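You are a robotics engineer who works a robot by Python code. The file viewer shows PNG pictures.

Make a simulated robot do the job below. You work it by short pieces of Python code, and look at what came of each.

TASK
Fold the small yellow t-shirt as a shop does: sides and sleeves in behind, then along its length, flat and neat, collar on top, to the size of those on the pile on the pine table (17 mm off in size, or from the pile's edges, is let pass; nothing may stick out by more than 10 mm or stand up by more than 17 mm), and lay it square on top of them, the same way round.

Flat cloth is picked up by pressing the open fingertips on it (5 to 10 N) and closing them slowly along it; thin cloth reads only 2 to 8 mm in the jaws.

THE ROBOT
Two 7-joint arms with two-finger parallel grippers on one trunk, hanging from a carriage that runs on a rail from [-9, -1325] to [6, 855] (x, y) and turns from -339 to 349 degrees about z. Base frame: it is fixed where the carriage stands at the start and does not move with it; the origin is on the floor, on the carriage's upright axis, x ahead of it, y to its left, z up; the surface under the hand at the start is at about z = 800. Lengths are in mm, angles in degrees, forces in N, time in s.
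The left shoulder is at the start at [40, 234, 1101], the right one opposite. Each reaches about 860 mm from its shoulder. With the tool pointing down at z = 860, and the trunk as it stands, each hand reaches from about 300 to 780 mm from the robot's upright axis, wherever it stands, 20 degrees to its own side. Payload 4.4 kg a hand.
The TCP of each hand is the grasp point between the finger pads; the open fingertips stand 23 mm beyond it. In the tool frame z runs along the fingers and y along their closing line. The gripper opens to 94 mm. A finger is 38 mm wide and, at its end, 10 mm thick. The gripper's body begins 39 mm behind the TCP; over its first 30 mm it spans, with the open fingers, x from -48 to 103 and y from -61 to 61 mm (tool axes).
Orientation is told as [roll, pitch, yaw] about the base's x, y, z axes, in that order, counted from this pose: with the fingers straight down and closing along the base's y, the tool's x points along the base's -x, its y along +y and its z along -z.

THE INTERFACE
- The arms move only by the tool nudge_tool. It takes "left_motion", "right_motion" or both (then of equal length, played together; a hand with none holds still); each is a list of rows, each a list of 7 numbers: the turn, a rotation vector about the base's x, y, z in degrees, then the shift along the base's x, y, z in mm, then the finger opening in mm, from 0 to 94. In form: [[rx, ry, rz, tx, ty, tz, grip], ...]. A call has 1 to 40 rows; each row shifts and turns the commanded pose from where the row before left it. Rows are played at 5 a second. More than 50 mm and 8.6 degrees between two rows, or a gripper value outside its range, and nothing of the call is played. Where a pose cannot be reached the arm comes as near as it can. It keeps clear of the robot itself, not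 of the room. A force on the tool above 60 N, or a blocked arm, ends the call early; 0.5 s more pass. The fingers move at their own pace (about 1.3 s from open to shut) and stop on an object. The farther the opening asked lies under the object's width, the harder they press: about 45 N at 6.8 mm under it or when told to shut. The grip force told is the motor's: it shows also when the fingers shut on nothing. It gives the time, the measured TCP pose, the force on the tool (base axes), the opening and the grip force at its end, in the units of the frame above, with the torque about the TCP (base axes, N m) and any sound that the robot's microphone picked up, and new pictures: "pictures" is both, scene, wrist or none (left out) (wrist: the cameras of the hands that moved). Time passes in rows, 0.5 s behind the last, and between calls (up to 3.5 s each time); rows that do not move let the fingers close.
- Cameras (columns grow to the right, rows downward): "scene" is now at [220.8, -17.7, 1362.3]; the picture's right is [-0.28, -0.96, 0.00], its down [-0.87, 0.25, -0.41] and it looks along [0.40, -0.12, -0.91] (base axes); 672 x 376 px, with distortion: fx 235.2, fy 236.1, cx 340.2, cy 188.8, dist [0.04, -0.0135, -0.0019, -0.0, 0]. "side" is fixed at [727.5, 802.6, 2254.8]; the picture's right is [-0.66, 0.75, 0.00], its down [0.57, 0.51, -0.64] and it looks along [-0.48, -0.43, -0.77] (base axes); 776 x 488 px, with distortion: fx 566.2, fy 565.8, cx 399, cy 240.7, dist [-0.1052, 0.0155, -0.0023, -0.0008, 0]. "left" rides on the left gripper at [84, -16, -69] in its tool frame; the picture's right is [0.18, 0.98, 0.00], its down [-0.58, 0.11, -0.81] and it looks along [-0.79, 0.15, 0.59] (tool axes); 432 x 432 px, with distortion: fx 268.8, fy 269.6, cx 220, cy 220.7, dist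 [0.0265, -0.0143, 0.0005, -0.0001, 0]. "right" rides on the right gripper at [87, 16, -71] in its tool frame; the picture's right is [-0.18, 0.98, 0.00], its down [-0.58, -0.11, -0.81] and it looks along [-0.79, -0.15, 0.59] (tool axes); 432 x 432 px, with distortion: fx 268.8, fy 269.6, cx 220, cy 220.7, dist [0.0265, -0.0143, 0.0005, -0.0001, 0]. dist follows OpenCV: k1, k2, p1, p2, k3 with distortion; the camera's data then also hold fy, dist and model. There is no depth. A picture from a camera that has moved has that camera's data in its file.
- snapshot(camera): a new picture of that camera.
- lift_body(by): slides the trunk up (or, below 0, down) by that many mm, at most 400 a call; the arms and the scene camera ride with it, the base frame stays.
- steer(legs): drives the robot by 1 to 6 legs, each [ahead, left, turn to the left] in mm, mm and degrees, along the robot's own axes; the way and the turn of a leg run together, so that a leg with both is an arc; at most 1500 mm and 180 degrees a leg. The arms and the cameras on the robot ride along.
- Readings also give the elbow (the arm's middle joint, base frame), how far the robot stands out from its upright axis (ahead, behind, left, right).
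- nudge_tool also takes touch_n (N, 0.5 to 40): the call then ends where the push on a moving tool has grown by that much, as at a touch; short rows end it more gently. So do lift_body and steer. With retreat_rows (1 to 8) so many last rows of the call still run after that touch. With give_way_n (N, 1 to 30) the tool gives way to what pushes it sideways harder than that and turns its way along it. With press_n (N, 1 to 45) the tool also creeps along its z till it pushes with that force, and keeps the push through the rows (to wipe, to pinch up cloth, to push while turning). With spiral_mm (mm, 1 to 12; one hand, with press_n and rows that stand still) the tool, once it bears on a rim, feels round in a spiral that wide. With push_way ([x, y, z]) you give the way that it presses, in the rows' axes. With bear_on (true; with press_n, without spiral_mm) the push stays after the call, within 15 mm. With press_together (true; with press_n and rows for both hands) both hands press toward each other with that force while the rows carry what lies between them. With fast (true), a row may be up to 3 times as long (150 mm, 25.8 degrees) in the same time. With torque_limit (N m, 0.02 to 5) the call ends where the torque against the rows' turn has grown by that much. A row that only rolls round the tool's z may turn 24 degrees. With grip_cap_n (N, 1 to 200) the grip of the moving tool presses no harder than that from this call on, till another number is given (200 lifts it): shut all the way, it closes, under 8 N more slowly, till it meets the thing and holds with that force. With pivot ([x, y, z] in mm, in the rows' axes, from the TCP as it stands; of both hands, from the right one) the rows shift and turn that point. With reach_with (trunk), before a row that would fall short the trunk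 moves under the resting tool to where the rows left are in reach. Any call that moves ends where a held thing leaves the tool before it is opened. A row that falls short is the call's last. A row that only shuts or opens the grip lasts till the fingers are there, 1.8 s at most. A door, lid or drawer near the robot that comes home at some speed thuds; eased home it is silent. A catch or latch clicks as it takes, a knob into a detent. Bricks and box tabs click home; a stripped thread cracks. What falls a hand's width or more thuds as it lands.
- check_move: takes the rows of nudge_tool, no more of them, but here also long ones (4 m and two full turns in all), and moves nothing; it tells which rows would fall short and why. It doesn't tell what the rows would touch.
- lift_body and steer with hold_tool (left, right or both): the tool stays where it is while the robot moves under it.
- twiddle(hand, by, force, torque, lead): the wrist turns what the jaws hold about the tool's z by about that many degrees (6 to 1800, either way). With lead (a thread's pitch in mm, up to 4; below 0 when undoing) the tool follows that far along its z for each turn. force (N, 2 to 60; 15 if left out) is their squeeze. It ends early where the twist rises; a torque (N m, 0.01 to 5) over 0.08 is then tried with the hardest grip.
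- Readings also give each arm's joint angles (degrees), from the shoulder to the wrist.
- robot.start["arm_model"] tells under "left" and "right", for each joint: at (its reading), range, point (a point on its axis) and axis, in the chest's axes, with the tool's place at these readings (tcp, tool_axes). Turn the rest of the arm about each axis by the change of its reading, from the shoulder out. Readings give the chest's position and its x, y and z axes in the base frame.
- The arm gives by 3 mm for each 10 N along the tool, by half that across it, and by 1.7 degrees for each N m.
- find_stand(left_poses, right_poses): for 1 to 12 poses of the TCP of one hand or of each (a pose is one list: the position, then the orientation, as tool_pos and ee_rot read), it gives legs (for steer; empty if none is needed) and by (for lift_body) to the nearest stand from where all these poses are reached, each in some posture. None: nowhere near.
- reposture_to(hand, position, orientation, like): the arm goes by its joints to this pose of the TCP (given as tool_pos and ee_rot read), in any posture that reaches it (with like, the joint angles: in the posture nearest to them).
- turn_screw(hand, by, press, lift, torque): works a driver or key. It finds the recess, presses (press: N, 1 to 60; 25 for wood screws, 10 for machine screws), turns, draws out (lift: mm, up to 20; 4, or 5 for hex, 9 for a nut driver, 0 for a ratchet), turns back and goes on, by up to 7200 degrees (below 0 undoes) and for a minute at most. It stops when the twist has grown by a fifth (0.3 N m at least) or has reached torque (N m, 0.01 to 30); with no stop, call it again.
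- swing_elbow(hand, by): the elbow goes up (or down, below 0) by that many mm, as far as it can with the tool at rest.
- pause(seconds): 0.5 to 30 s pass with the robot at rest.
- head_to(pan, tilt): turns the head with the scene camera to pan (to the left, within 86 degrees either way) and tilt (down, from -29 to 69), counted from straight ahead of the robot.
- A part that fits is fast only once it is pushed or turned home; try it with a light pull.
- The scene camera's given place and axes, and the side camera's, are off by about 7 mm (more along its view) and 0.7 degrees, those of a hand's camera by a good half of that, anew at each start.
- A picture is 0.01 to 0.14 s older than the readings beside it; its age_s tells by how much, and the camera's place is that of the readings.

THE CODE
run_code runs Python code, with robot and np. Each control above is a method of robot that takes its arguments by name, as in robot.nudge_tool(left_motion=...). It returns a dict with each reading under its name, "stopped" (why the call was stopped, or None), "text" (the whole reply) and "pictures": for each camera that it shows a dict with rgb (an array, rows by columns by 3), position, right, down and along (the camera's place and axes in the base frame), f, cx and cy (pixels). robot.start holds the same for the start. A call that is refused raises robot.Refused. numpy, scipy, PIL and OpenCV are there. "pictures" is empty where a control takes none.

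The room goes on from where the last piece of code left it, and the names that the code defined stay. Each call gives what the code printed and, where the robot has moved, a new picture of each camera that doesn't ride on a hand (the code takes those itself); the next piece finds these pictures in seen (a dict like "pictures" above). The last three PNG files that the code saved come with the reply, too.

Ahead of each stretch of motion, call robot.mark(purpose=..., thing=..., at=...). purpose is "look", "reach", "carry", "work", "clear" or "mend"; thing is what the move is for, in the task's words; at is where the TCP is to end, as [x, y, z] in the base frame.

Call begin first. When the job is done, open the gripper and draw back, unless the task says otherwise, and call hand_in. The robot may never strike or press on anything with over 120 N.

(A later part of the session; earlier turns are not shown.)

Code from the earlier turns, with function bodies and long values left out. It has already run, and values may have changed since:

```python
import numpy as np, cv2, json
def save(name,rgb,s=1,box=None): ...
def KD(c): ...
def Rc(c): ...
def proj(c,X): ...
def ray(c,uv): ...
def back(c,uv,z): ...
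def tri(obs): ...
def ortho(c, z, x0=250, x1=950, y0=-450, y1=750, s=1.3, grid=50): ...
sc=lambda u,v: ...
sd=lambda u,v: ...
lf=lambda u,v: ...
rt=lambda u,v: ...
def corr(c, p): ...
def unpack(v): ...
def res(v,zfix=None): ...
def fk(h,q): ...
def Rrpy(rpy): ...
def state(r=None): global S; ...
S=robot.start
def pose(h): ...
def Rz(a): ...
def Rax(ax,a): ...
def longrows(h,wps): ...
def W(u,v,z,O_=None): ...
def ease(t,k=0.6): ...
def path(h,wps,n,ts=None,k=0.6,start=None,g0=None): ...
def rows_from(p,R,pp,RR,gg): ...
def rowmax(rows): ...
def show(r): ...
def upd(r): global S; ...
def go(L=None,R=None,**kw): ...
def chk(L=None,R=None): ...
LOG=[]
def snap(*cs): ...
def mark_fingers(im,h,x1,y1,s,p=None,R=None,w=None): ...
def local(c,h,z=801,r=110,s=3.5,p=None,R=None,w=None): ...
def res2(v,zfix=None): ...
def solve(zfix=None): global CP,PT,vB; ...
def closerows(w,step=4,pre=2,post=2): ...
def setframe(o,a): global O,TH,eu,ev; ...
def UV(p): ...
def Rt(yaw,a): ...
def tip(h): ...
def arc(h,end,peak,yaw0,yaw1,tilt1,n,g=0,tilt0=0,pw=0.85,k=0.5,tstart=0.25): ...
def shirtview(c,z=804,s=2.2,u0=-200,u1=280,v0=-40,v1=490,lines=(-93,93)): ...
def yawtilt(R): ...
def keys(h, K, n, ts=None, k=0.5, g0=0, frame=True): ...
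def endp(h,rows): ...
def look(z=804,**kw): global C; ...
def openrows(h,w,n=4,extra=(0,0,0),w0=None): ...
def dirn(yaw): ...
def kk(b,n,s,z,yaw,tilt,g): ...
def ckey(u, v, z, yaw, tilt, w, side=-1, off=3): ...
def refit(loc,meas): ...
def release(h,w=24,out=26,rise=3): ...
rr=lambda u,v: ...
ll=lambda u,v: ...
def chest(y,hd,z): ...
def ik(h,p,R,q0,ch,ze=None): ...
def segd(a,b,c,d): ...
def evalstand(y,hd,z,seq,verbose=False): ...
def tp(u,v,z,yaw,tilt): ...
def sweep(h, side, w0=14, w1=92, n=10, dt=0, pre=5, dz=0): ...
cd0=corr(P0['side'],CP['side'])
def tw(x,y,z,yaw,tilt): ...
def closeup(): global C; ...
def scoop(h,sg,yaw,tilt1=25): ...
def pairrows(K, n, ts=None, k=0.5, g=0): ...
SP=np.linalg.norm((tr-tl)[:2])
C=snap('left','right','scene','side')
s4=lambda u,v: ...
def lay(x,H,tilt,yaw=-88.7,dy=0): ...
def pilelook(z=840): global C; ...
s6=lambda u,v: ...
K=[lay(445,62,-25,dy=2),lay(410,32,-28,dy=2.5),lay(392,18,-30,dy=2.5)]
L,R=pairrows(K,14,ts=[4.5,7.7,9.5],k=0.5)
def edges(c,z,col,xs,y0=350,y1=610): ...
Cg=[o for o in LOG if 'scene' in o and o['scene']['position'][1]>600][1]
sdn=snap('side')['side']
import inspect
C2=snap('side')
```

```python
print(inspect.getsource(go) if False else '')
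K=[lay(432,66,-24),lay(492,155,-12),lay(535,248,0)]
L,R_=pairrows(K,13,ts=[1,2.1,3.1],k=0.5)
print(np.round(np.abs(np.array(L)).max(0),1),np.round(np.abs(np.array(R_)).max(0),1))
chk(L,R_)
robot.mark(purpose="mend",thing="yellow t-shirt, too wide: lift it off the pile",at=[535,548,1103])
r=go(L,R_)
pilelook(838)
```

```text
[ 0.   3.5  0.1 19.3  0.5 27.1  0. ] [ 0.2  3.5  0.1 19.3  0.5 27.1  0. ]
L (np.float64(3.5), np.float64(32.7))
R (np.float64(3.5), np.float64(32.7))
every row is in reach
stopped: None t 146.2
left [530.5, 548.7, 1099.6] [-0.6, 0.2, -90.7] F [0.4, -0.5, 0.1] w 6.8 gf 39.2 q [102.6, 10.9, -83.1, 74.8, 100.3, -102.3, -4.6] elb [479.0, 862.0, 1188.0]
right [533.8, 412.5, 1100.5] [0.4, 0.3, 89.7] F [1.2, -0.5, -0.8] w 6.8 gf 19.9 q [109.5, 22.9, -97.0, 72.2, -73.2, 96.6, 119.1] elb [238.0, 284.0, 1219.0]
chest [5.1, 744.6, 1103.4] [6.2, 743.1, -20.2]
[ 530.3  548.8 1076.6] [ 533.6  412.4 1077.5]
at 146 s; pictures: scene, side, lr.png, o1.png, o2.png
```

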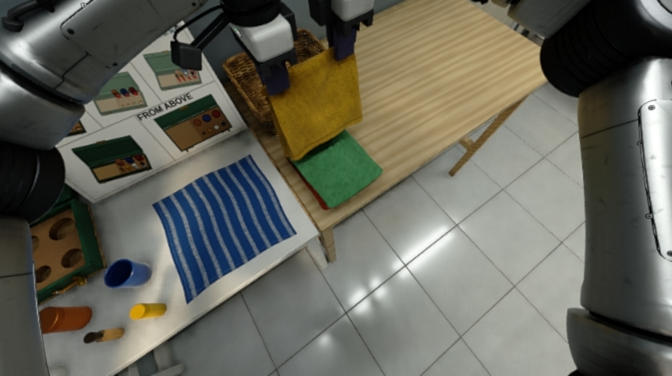

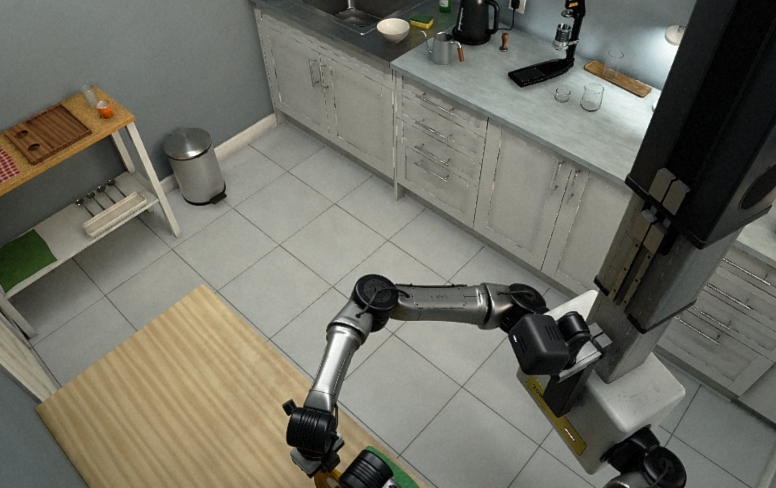

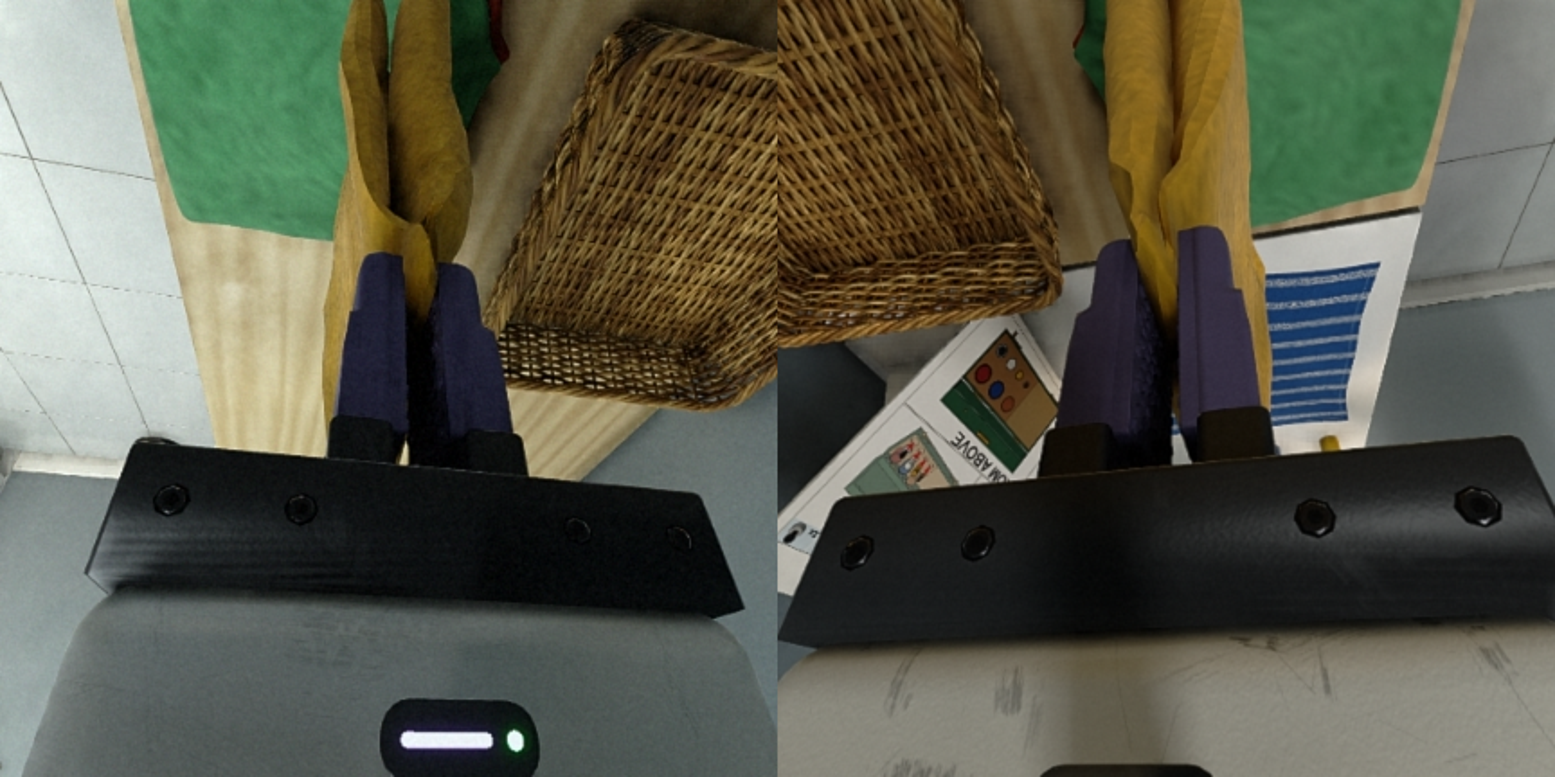

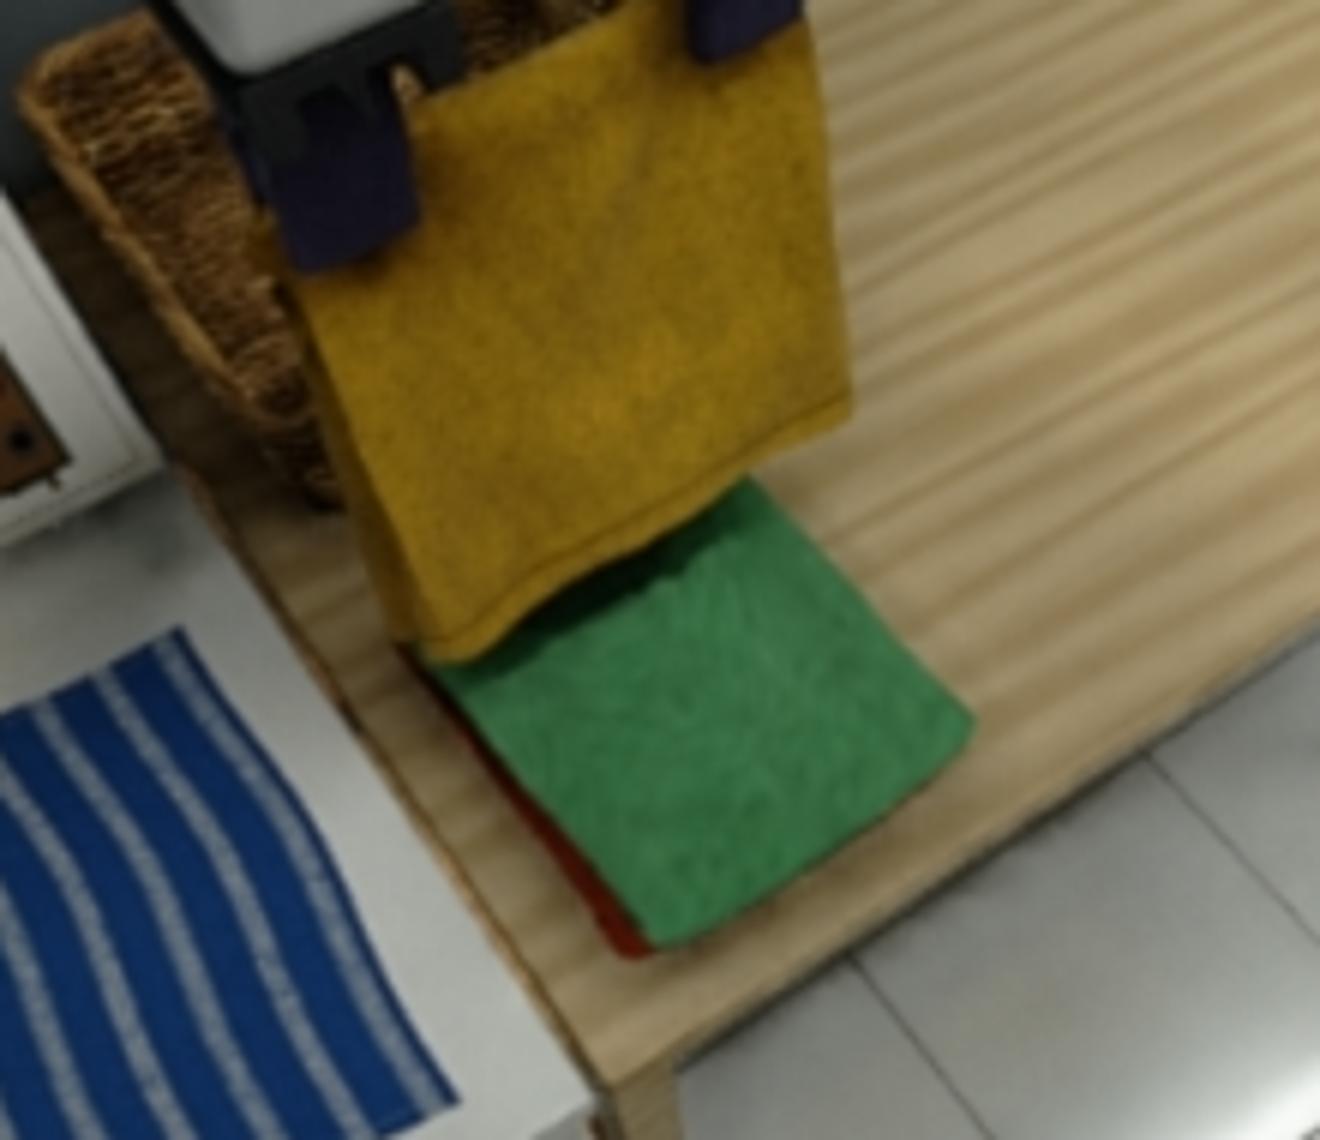

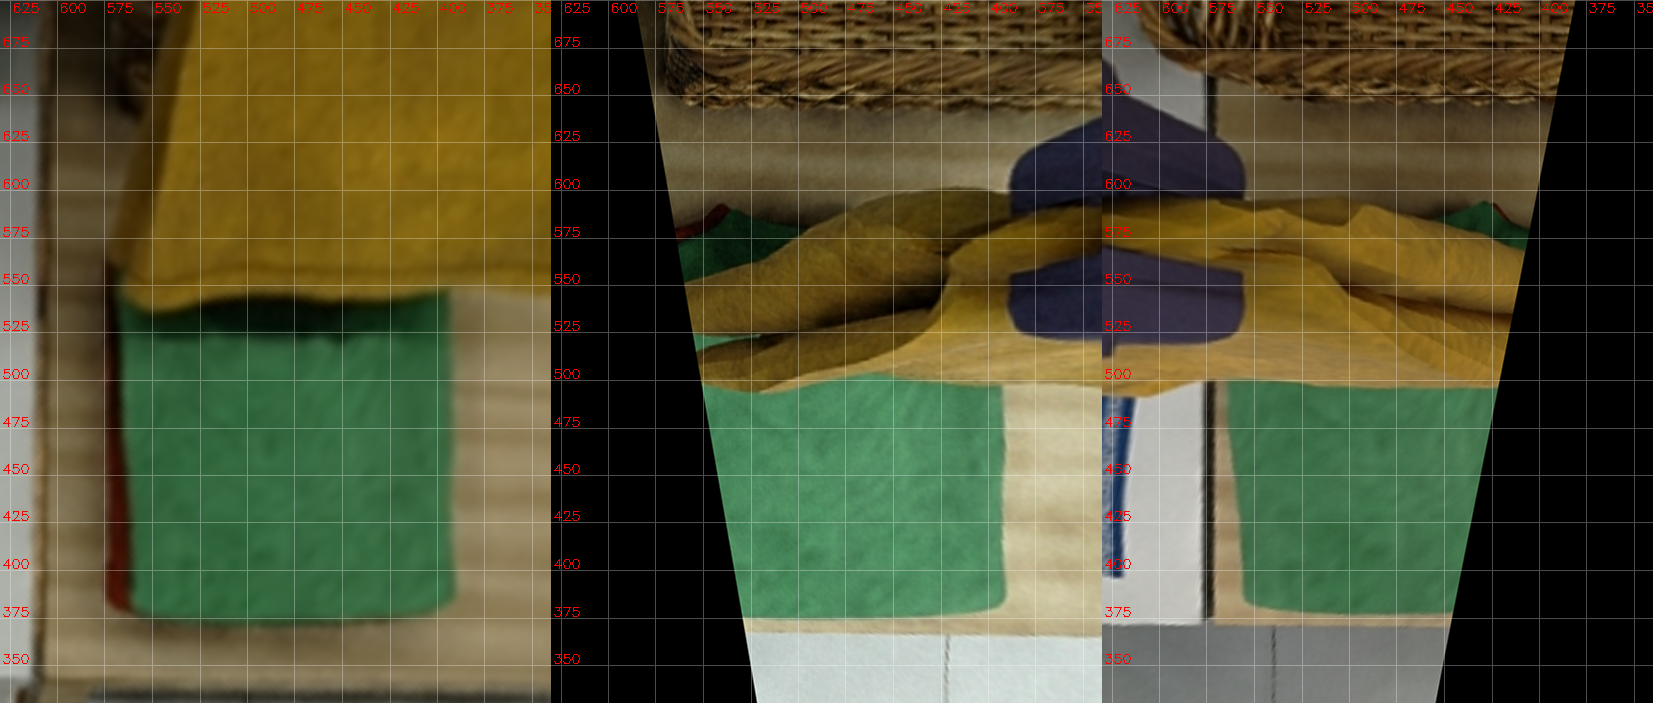

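```python
setframe((475,-245),5)
def pr(v,z,t,uu=66): return (tp(-uu,v,z,-TH,t),tp(uu,v,z,-180-TH,-t))
def prw(x,y,z,yaw,t=0,sp=SP):
    d=np.array([np.cos(np.radians(yaw)),np.sin(np.radians(yaw))])*sp/2
    return (tw(x-d[0],y-d[1],z,yaw,t),tw(x+d[0],y+d[1],z,yaw-180,-t))
import time
for hd in (0,):
  for y in (-110,-75,-40,0,30):
    pre=[prw(585,y-65,1077,-70),prw(540,(y-65-255)/2,1060,-40)]
    s1=pre+[pr(-10,1022,0),pr(70,950,5),pr(140,880,15),pr(215,812,25),pr(230,840,25)]
    s2=s1+[pr(100,850,0),pr(20,810,0)]
    s3=s2+[pr(120,890,5),pr(230,920,15),pr(340,880,25),pr(438,808,25)]
    s4=s2+[pr(20,820,-35)]
    print(hd,y,evalstand(y,hd,1102,s1),evalstand(y,hd,1102,s2),evalstand(y,hd,1102,s3),evalstand(y,hd,1102,s4))
```

```text
0 -110 [  0.  113.5   3.9] [  0.  113.5   3.9] [118.5 113.5   0. ] [  0.  111.8   3.9]
0 -75 [  0.  109.5  11.6] [  0.  109.5  11.6] [ 96.1 109.5   0. ] [1.000e-01 1.073e+02 0.000e+00]
0 -40 [  0.  104.9   9.5] [  0.  104.9   9.5] [ 74.1 104.9   0. ] [ 17.3 104.9   0. ]
0 0 [ 0.  97.7  2.6] [ 0.  97.7  2.6] [49.8 97.7  0. ] [46.5 97.7  0. ]
0 30 [ 11.  104.8   0. ] [ 11.  104.8   0. ] [ 32.2 104.8   0. ] [ 68.8 104.8   0. ]
at 146 s; pictures: none, as the robot has not moved
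```

```python
y=0
pre=[prw(585,y-65,1077,-70),prw(540,(y-65-255)/2,1060,-40)]
s1=pre+[pr(-10,1022,0),pr(70,950,5),pr(140,880,15),pr(215,812,25),pr(230,840,25)]
s3=s1+[pr(100,850,0),pr(20,810,0)]+[pr(120,890,5),pr(230,920,15),pr(340,880,25),pr(438,808,25),pr(438,808,10),pr(438,808,0)]
evalstand(0,0,1102,s3,True)
```

```text
0.0 136 [113.  11. -99.  75. 113. -91.  -7.] [ 114.   23. -105.   73.  -67.   91.  118.]
0.0 134 [111.  -1. -94.  77. 111. -90.  38.] [ 115.   33. -107.   82.  -69.   90.   85.]
0.0 98 [109. -20. -94.  68. 111. -87.  82.] [ 115.   46. -109.   97.  -73.   87.   53.]
0.0 113 [102.  -5. -97.  90. 102. -77.  88.] [ 104.   35. -105.   97.  -81.   86.   64.]
0.0 121 [  96.    9. -104.  104.   93.  -61.   88.] [  97.   21. -107.   88.  -88.   90.   71.]
0.0 122 [  90.   24. -111.  111.   86.  -46.   81.] [  90.    3. -112.   71.  -90.   93.   73.]
0.0 121 [  92.   27. -109.  113.   90.  -48.   80.] [  92.    2. -111.   70.  -88.   95.   72.]
0.0 116 [  94.   -4. -105.   91.   94.  -74.   89.] [  95.   33. -108.   95.  -87.   74.   66.]
0.0 109 [  92.  -18. -110.   75.   97.  -70.   86.] [  92.   42. -110.   97.  -91.   71.   59.]
0.0 118 [  97.    2. -102.   97.   96.  -72.   89.] [  98.   28. -106.   93.  -85.   82.   69.]
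0.0 121 [ 100.   24. -102.  113.   97.  -65.   82.] [  99.    8. -105.   77.  -82.   93.   72.]
0.0 112 [  97.   44. -108.  119.   99.  -53.   64.] [  97.  -19. -120.   44.  -72.   95.   64.]
49.8 115 [  90.   55. -112.  114.   99.  -51.   47.] [  77.  -23.  -90.   38. -112.   95.   65.]
19.7 111 [  92.   50. -111.  116.   87.  -63.   61.] [  78.  -23.  -90.   34. -104.   88.   63.]
0.7 108 [  92.   45. -111.  117.   82.  -72.   67.] [  82.  -23. -100.   31.  -89.   80.   60.]
at 146 s; pictures: none, as the robot has not moved
```

```python
robot.mark(purpose="mend",thing="yellow t-shirt: take it back to the free part of the table",at=[575,-80,1100])
r=robot.steer(legs=[[136.7,-806.5,20.2]]); upd(r); show(r)
print(np.round(tip('left'),1),np.round(tip('right'),1),yawtilt(pose('left')[1]),yawtilt(pose('right')[1]))
C=snap('scene','side','left','right'); save('lr.png',np.hstack([C['left']['rgb'],C['right']['rgb']]),1.8)
```

```text
stopped: None t 150.9
left [560.1, -56.9, 1099.4] [-0.5, 0.3, -70.3] F [1.0, -0.7, 0.6] w 6.8 gf 39.1 q [102.6, 10.8, -83.1, 74.8, 100.2, -102.3, -4.7] elb [402.0, 219.0, 1188.0]
right [611.4, -183.0, 1100.5] [0.7, 0.0, 110.2] F [0.5, 1.0, -0.5] w 6.8 gf 19.1 q [109.4, 22.8, -96.9, 71.9, -72.9, 96.9, 119.0] elb [380.0, -407.0, 1218.0]
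chest [-0.3, -57.7, 1103.4] [2.4, -57.0, 0.1]
[ 559.9  -56.9 1076.4] [ 611.1 -183.1 1077.5] (np.float64(-70.3), np.float64(0.49999314647166937)) (np.float64(110.2), np.float64(-0.7))
at 151 s; pictures: scene, side, lr.png
```

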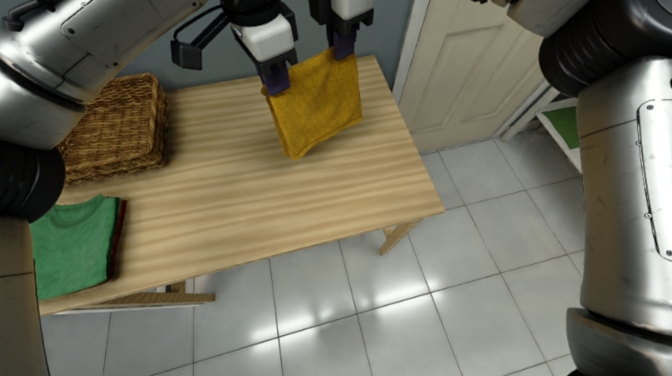

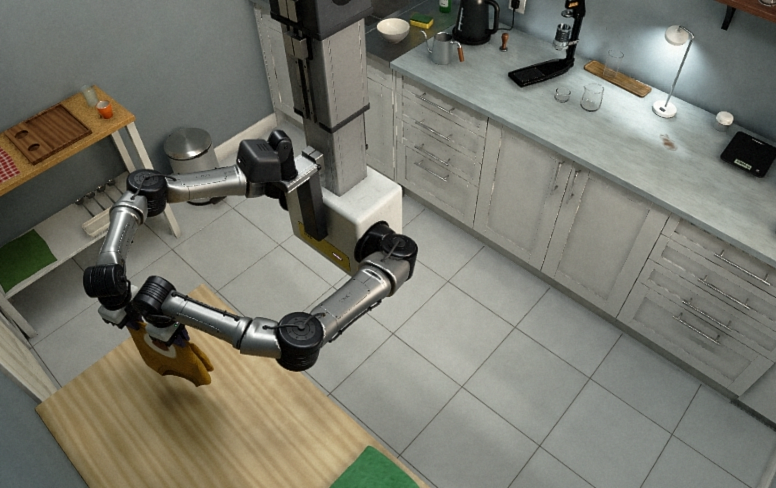

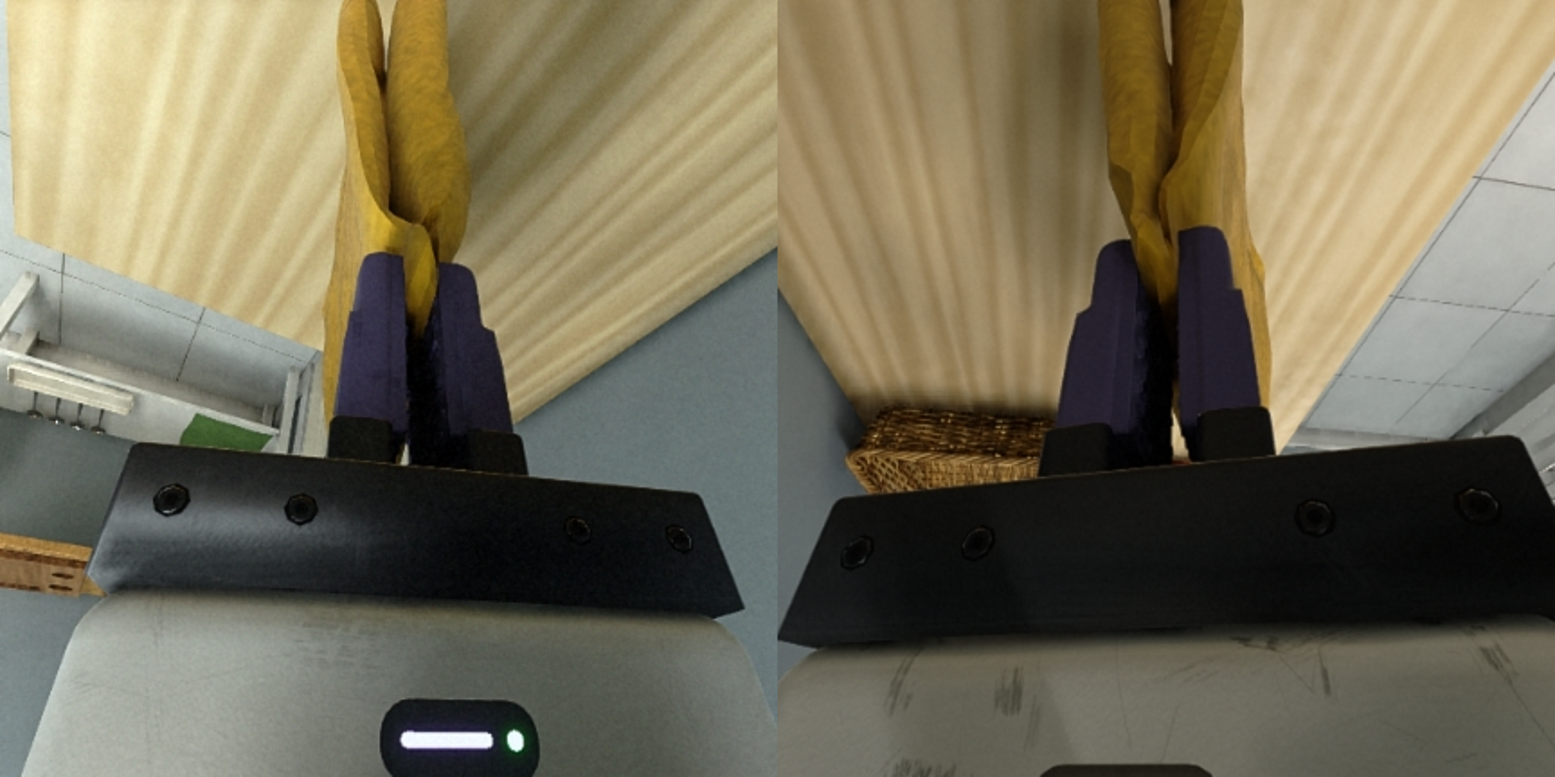

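```python
def pk(v,H,t,u=0,sp=None): 
    p=W(u,v,800+H); return (p[0],p[1],p[2],-TH,t,SP if sp is None else sp)
K=[(535,-200,1062,-38,0,SP),pk(-8,228,0),pk(22,196,3),pk(72,150,10),pk(140,82,18),pk(190,30,24),pk(210,10,25)]
L,R_=pairrows(K,30,ts=[1.5,3.2,3.9,4.7,5.7,6.5,7.0],k=0.3)
chk(L,R_)
robot.mark(purpose="mend",thing="yellow t-shirt: lay it face down on the table",at=[float(x) for x in W(-68,220,831)])
r=go(L,R_)
look(z=808,u0=-200,u1=200,v0=-80,v1=320,s=2.5)
```

```text
L (np.float64(6.6), np.float64(25.3))
R (np.float64(6.6), np.float64(25.3))
every row is in reach
stopped: None t 158.0
left [427.3, -21.3, 832.6] [-25.3, 0.0, -7.3] F [-0.5, -2.2, 4.3] w 6.8 gf 39.9 q [77.9, 33.9, -96.6, 113.9, 83.3, -57.8, 71.2] elb [358.0, 361.0, 1032.0]
right [563.0, -32.6, 831.8] [25.3, 0.0, 173.0] F [-2.0, -2.0, 4.7] w 7.1 gf 20.5 q [87.0, -4.5, -109.1, 60.6, -90.9, 96.2, 72.6] elb [411.0, -232.0, 1075.0]
chest [0.1, -58.6, 1104.1] [2.4, -57.3, 0.1]
at 158 s; pictures: scene, side, lr.png, o1.png, o2.png
```

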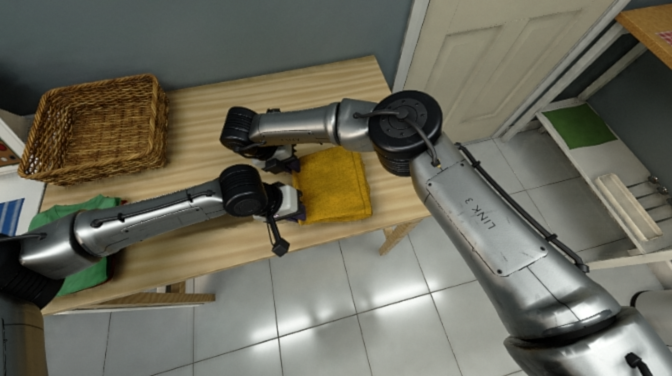

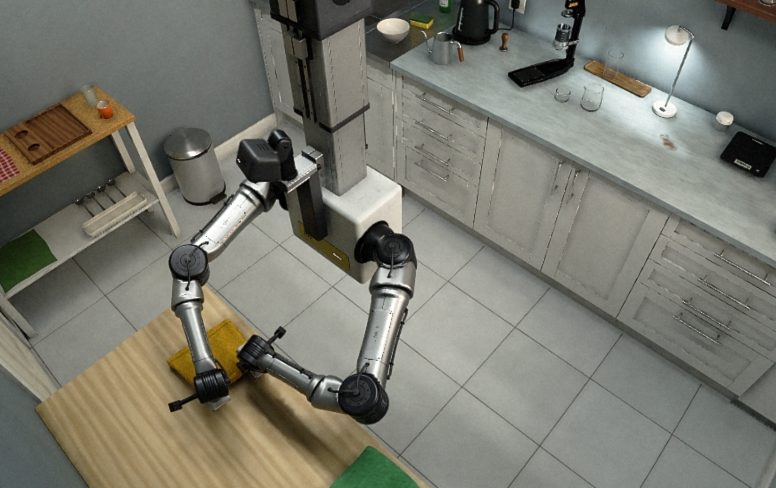

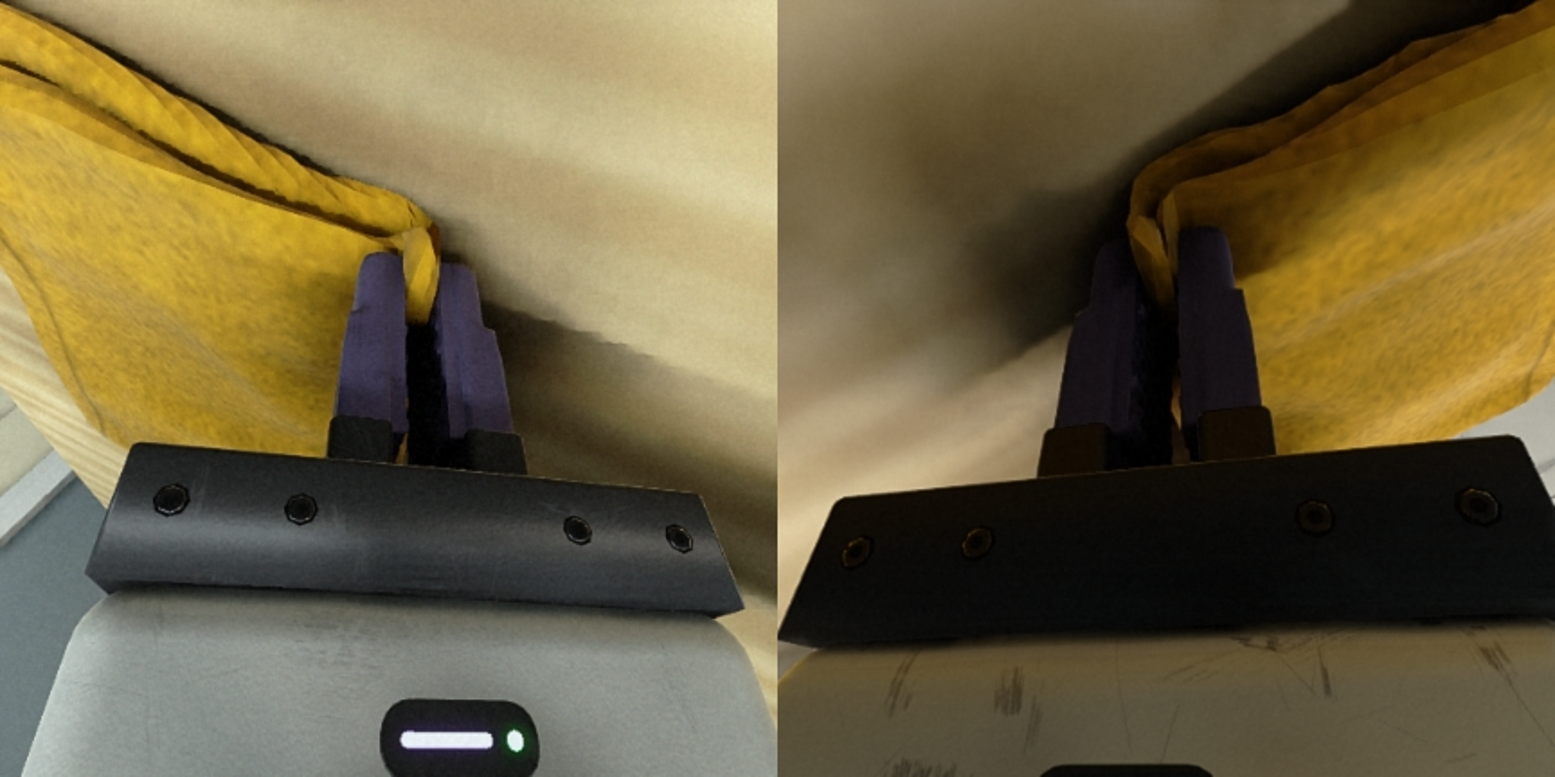

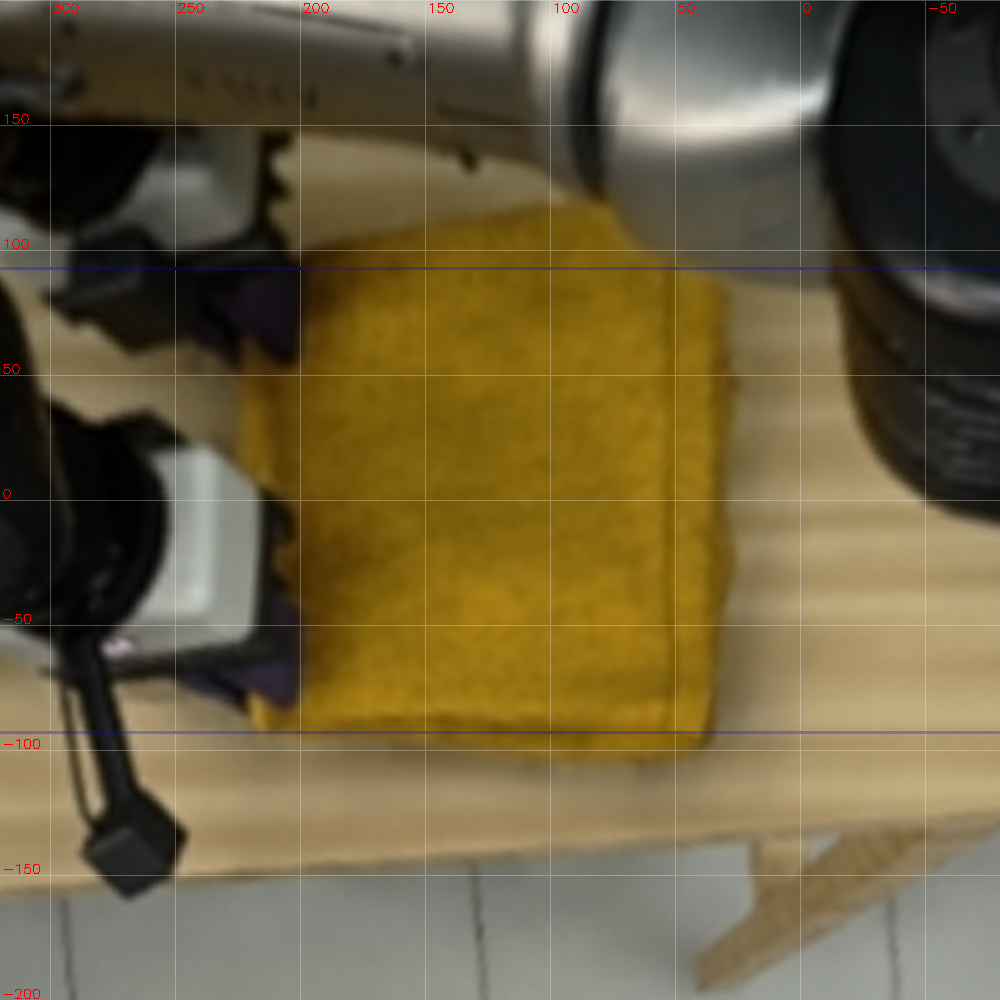

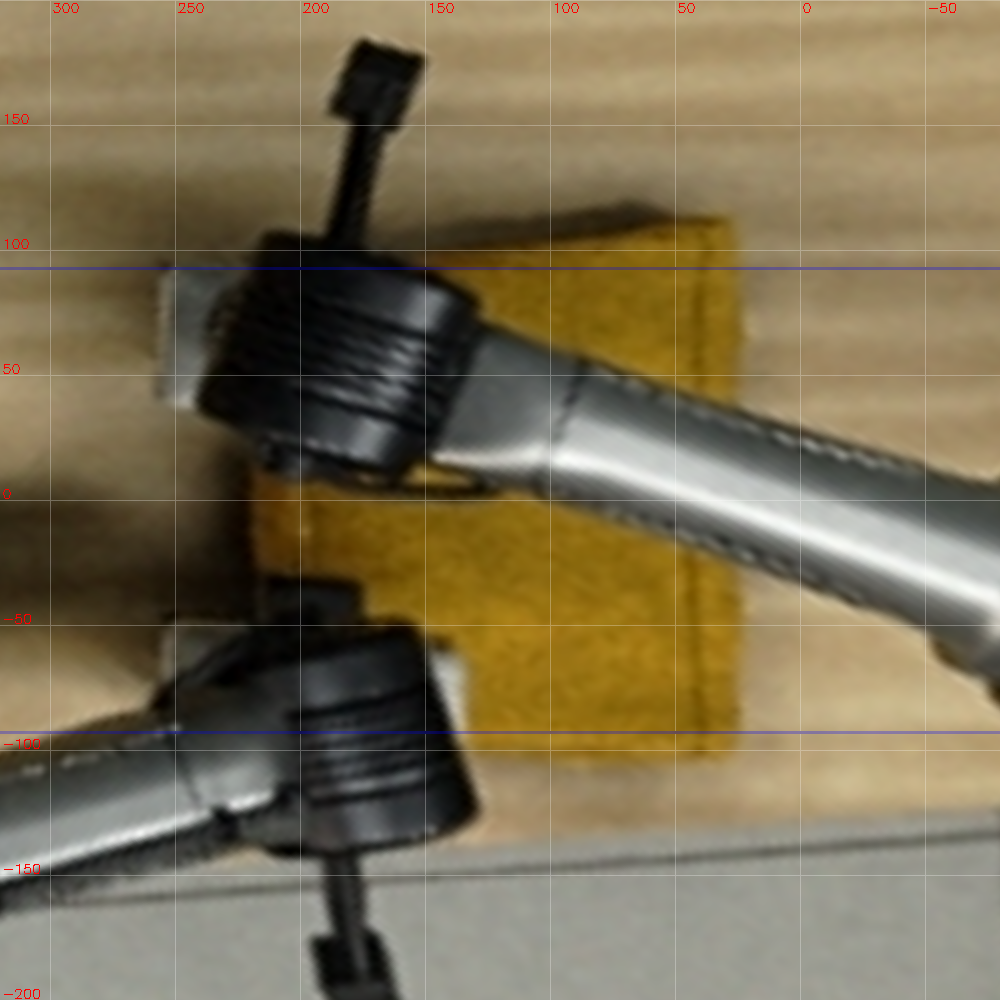

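```python
robot.mark(purpose="clear",thing="yellow t-shirt",at=[float(x) for x in W(-68,238,860)])
L,R_=release('left'),release('right')
r=go(L,R_)
robot.mark(purpose="reach",thing="hem of the yellow t-shirt",at=[float(x) for x in W(-76,58,885)])
L=keys('left',[(-70,215,868,-TH,17,28),(-74,135,880,-TH,6,32),(-78,62,858,-TH,0,32)],12,g0=24)
R_=keys('right',[(70,215,868,-180-TH,-17,28),(78,135,880,-180-TH,-6,32),(86,62,858,-180-TH,0,32)],12,g0=24)
chk(L,R_); r=go(L,R_)
look(z=812,u0=-200,u1=200,v0=-80,v1=320,s=2.5)
```

```text
stopped: None t 160.2
left [428.1, -16.9, 861.4] [-25.1, -0.1, -7.4] F [1.8, -1.6, -1.3] w 23.9 gf 0.2 q [80.3, 34.8, -94.6, 115.6, 86.0, -60.3, 71.5] elb [358.0, 366.0, 1046.0]
right [563.1, -28.5, 861.1] [25.3, 0.0, 173.0] F [-0.4, -0.8, -0.1] w 23.6 gf 0.2 q [89.6, -4.3, -107.7, 61.8, -89.4, 98.4, 72.8] elb [412.0, -233.0, 1092.0]
chest [-0.2, -58.2, 1104.0] [2.4, -57.2, 0.1]
L (np.float64(3.8), np.float64(35.0))
R (np.float64(3.8), np.float64(35.1))
every row is in reach
stopped: None t 163.2
left [402.4, -176.5, 880.7] [0.1, 0.0, -5.1] F [0.6, 1.6, 0.1] w 30.7 gf 0.1 q [89.6, -0.3, -99.3, 97.3, 88.5, -81.0, 92.4] elb [413.0, 146.0, 1095.0]
right [565.9, -191.2, 881.6] [-0.2, 0.0, 175.1] F [-0.1, 0.3, 1.5] w 31.6 gf 0.1 q [90.1, 30.7, -99.7, 90.7, -89.9, 80.1, 65.2] elb [380.0, -455.0, 1098.0]
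chest [-0.1, -58.3, 1102.8] [2.4, -57.3, 0.1]
at 163 s; pictures: scene, side, lr.png, o1.png, o2.png
```

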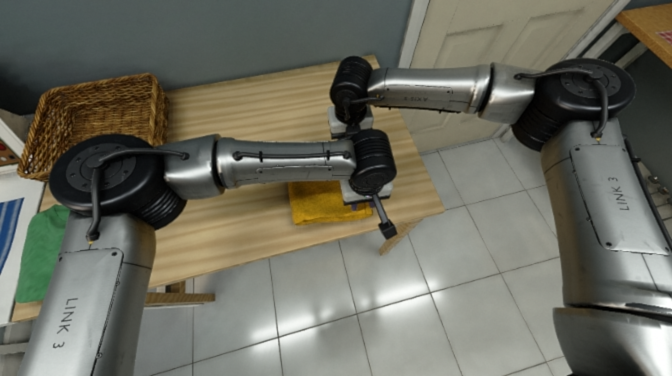

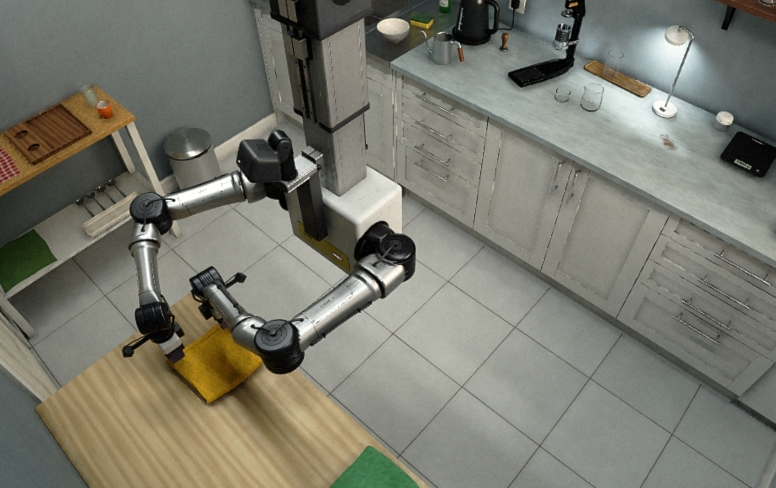

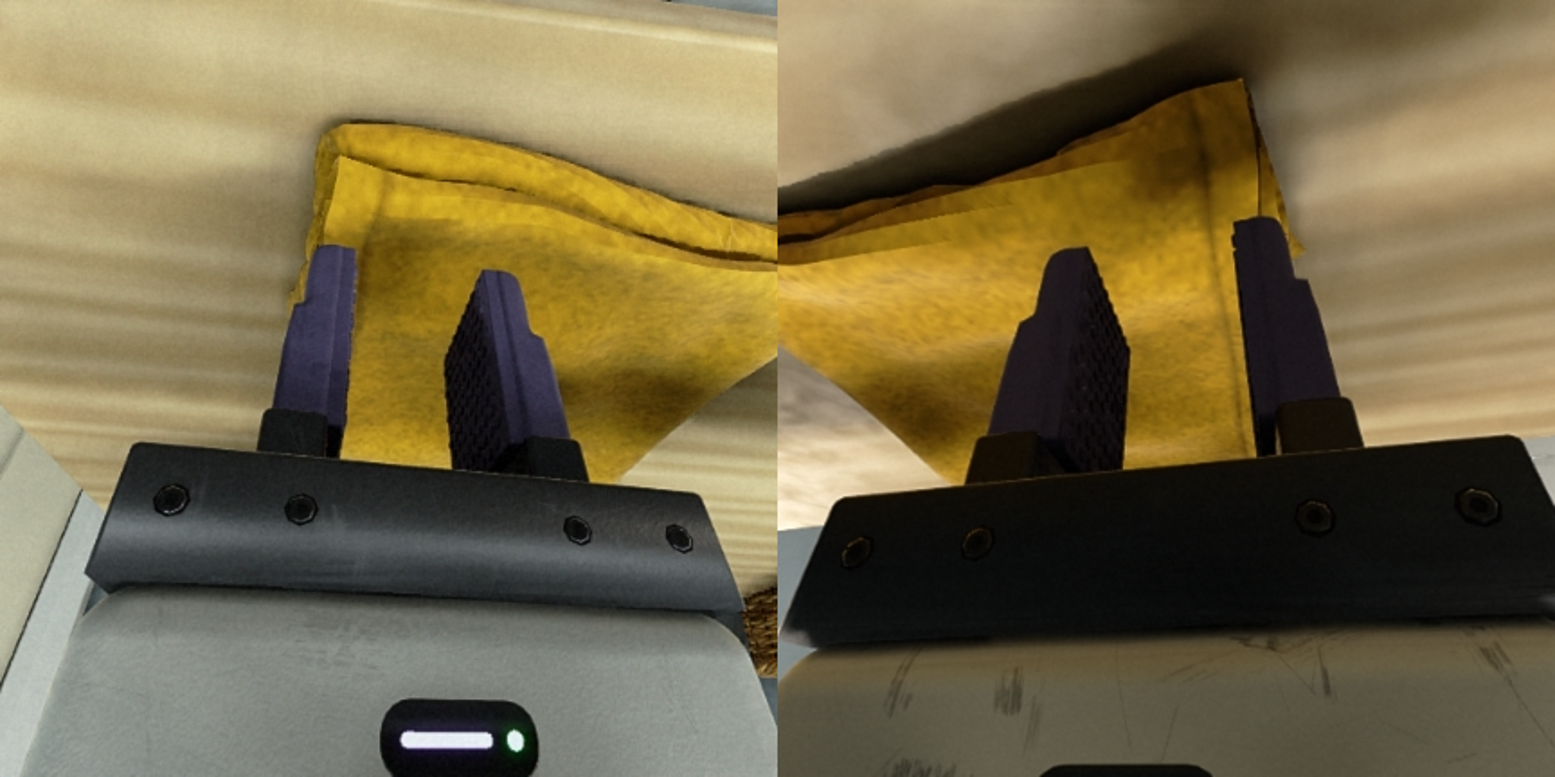

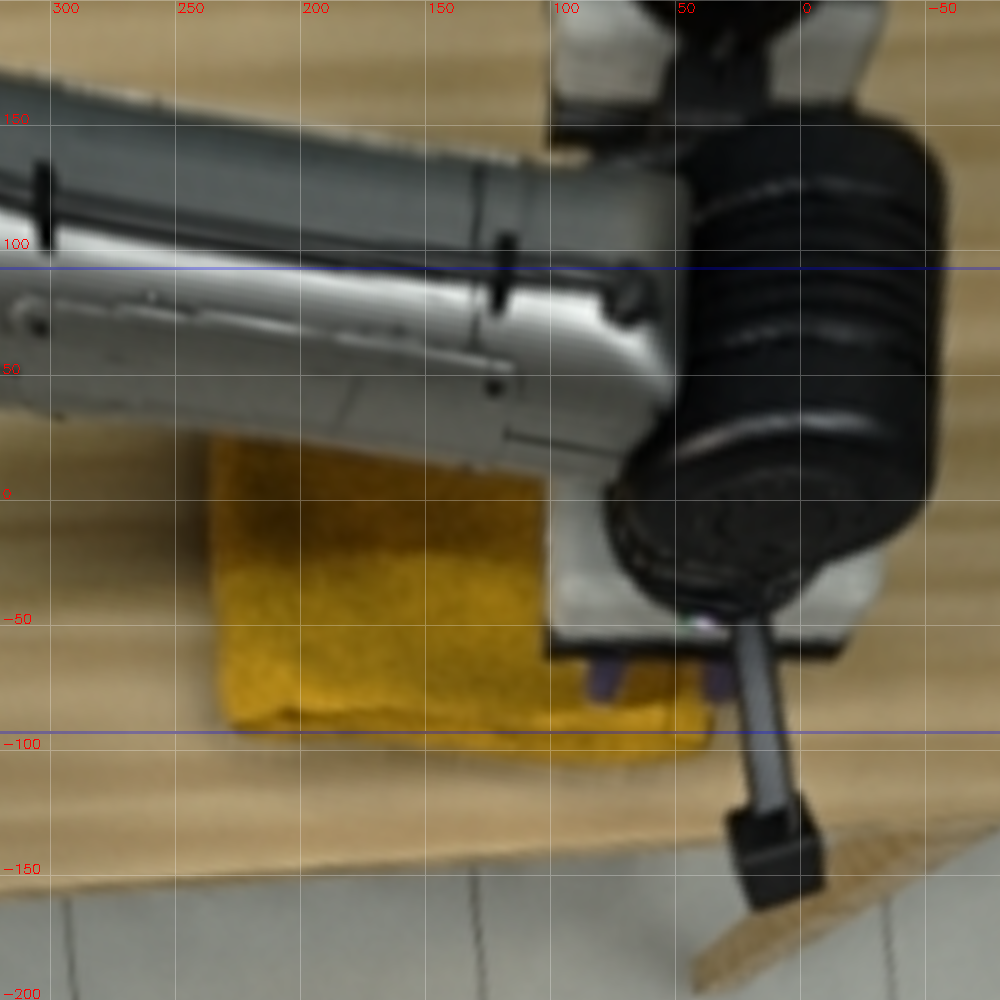

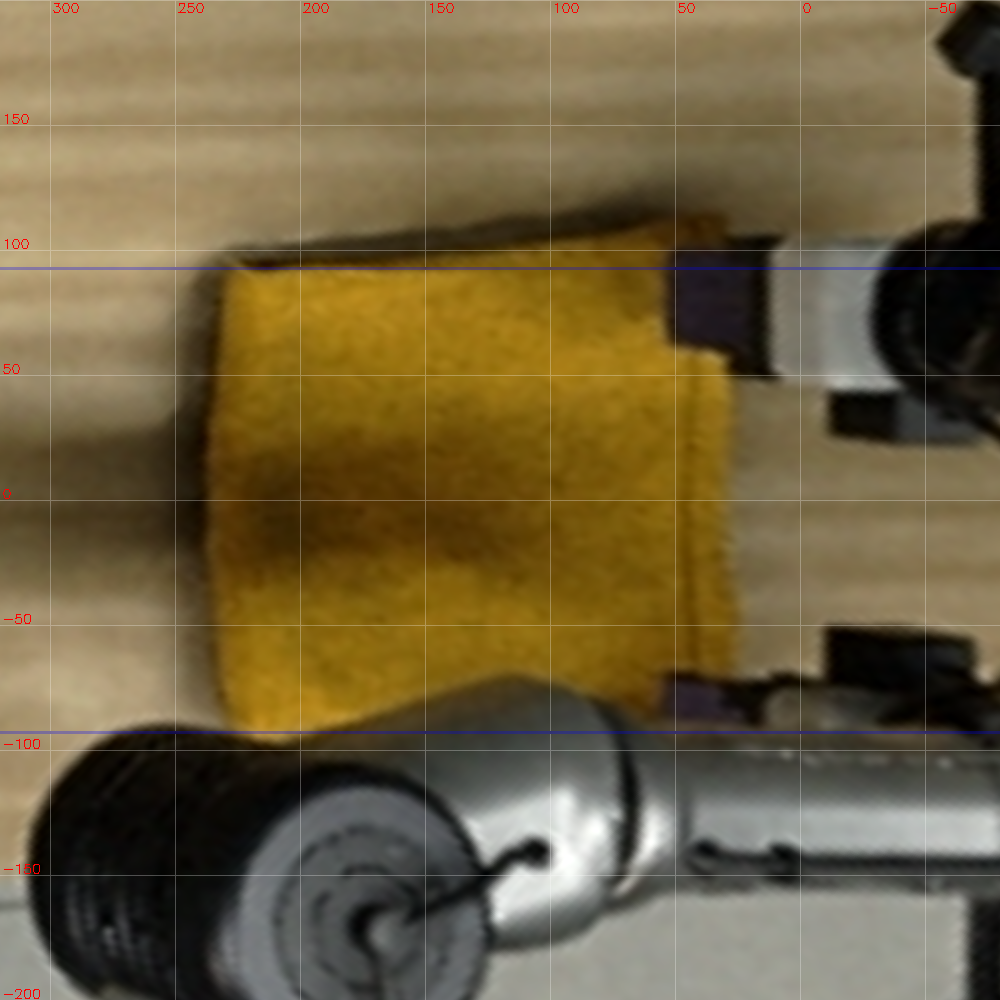

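```python
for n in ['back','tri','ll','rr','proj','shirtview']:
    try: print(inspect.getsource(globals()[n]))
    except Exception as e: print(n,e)
for z in (815,822,830):
    print(z,'near corner',np.round(UV(back(C['left'],ll(340,157),z))),'near hem',np.round(UV(back(C['left'],ll(324,240),z))),'near sh',np.round(UV(back(C['left'],ll(332,128),z))),
      'far corner',np.round(UV(back(C['right'],rr(1241,79),z))),'far hem',np.round(UV(back(C['right'],rr(1262,210),z))),'collar',np.round(UV(back(C['right'],rr(1303,252),z))))
```

```text
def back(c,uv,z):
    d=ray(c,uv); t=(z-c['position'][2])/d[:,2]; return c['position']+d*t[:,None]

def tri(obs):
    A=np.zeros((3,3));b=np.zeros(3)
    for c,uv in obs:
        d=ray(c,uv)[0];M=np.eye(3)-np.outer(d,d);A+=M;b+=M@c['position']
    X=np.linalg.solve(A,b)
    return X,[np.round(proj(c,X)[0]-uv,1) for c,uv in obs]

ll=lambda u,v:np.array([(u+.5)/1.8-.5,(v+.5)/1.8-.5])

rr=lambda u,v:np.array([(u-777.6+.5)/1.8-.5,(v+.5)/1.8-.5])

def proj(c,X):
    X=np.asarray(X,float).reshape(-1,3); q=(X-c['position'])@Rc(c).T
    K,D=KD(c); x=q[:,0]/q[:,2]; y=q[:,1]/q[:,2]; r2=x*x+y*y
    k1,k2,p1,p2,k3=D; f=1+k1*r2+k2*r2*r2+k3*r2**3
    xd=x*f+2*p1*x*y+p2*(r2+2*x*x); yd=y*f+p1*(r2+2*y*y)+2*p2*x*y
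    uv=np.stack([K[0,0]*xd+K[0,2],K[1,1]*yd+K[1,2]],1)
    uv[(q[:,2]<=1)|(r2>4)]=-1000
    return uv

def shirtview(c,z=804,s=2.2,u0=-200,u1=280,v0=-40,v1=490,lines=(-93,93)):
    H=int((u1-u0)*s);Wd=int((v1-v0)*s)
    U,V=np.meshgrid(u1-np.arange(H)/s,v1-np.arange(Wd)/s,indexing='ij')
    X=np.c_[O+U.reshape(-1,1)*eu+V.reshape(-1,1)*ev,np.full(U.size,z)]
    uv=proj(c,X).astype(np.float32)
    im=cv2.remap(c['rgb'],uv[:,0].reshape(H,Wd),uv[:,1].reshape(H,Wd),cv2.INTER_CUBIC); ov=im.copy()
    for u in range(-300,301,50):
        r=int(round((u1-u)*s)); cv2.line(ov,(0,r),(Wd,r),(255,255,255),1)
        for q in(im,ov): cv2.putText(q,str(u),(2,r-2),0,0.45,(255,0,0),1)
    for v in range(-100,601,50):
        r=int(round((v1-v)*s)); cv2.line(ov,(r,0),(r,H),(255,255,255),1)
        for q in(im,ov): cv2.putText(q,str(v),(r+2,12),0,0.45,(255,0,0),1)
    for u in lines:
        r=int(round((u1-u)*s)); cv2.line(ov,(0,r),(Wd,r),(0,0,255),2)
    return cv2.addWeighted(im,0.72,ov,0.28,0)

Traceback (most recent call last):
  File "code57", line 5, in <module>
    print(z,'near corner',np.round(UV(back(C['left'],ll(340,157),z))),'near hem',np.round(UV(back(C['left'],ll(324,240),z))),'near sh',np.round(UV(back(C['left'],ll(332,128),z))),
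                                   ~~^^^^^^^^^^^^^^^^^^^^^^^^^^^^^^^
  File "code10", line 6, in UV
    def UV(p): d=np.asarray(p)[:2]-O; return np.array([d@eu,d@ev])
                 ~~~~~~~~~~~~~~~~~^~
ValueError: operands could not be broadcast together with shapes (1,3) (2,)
at 163 s; pictures: none, as the robot has not moved
```

```python
def bl(u,v,z): return np.round(UV(back(C['left'],ll(u,v),z)[0]),1)
def br(u,v,z): return np.round(UV(back(C['right'],rr(u,v),z)[0]),1)
for z in (815,822,830):
    print(z,'near corner',bl(340,157,z),'near hem',bl(324,240,z),'near sh',bl(332,128,z),'far corner',br(1241,79,z),'far hem',br(1262,210,z),'collar',br(1303,252,z))
save('o1.png',C['left']['rgb'],5,(140,50,330,200)); save('o2.png',C['right']['rgb'],5,(140,20,330,170))
```

```text
815 near corner [-95.7  39.5] near hem [-66.2  36.5] near sh [-103.4   36.6] far corner [113.8  38.9] far hem [76.4 35.2] collar [58.1 22.3]
822 near corner [-99.4  39.7] near hem [-71.4  36.9] near sh [-106.8   36.9] far corner [116.6  39.2] far hem [81.1 35.7] collar [63.7 23.5]
830 near corner [-103.7   39.9] near hem [-77.4  37.2] near sh [-110.6   37.3] far corner [119.7  39.6] far hem [86.5 36.3] collar [70.2 24.9]
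at 163 s; pictures: o1.png, o2.png
```

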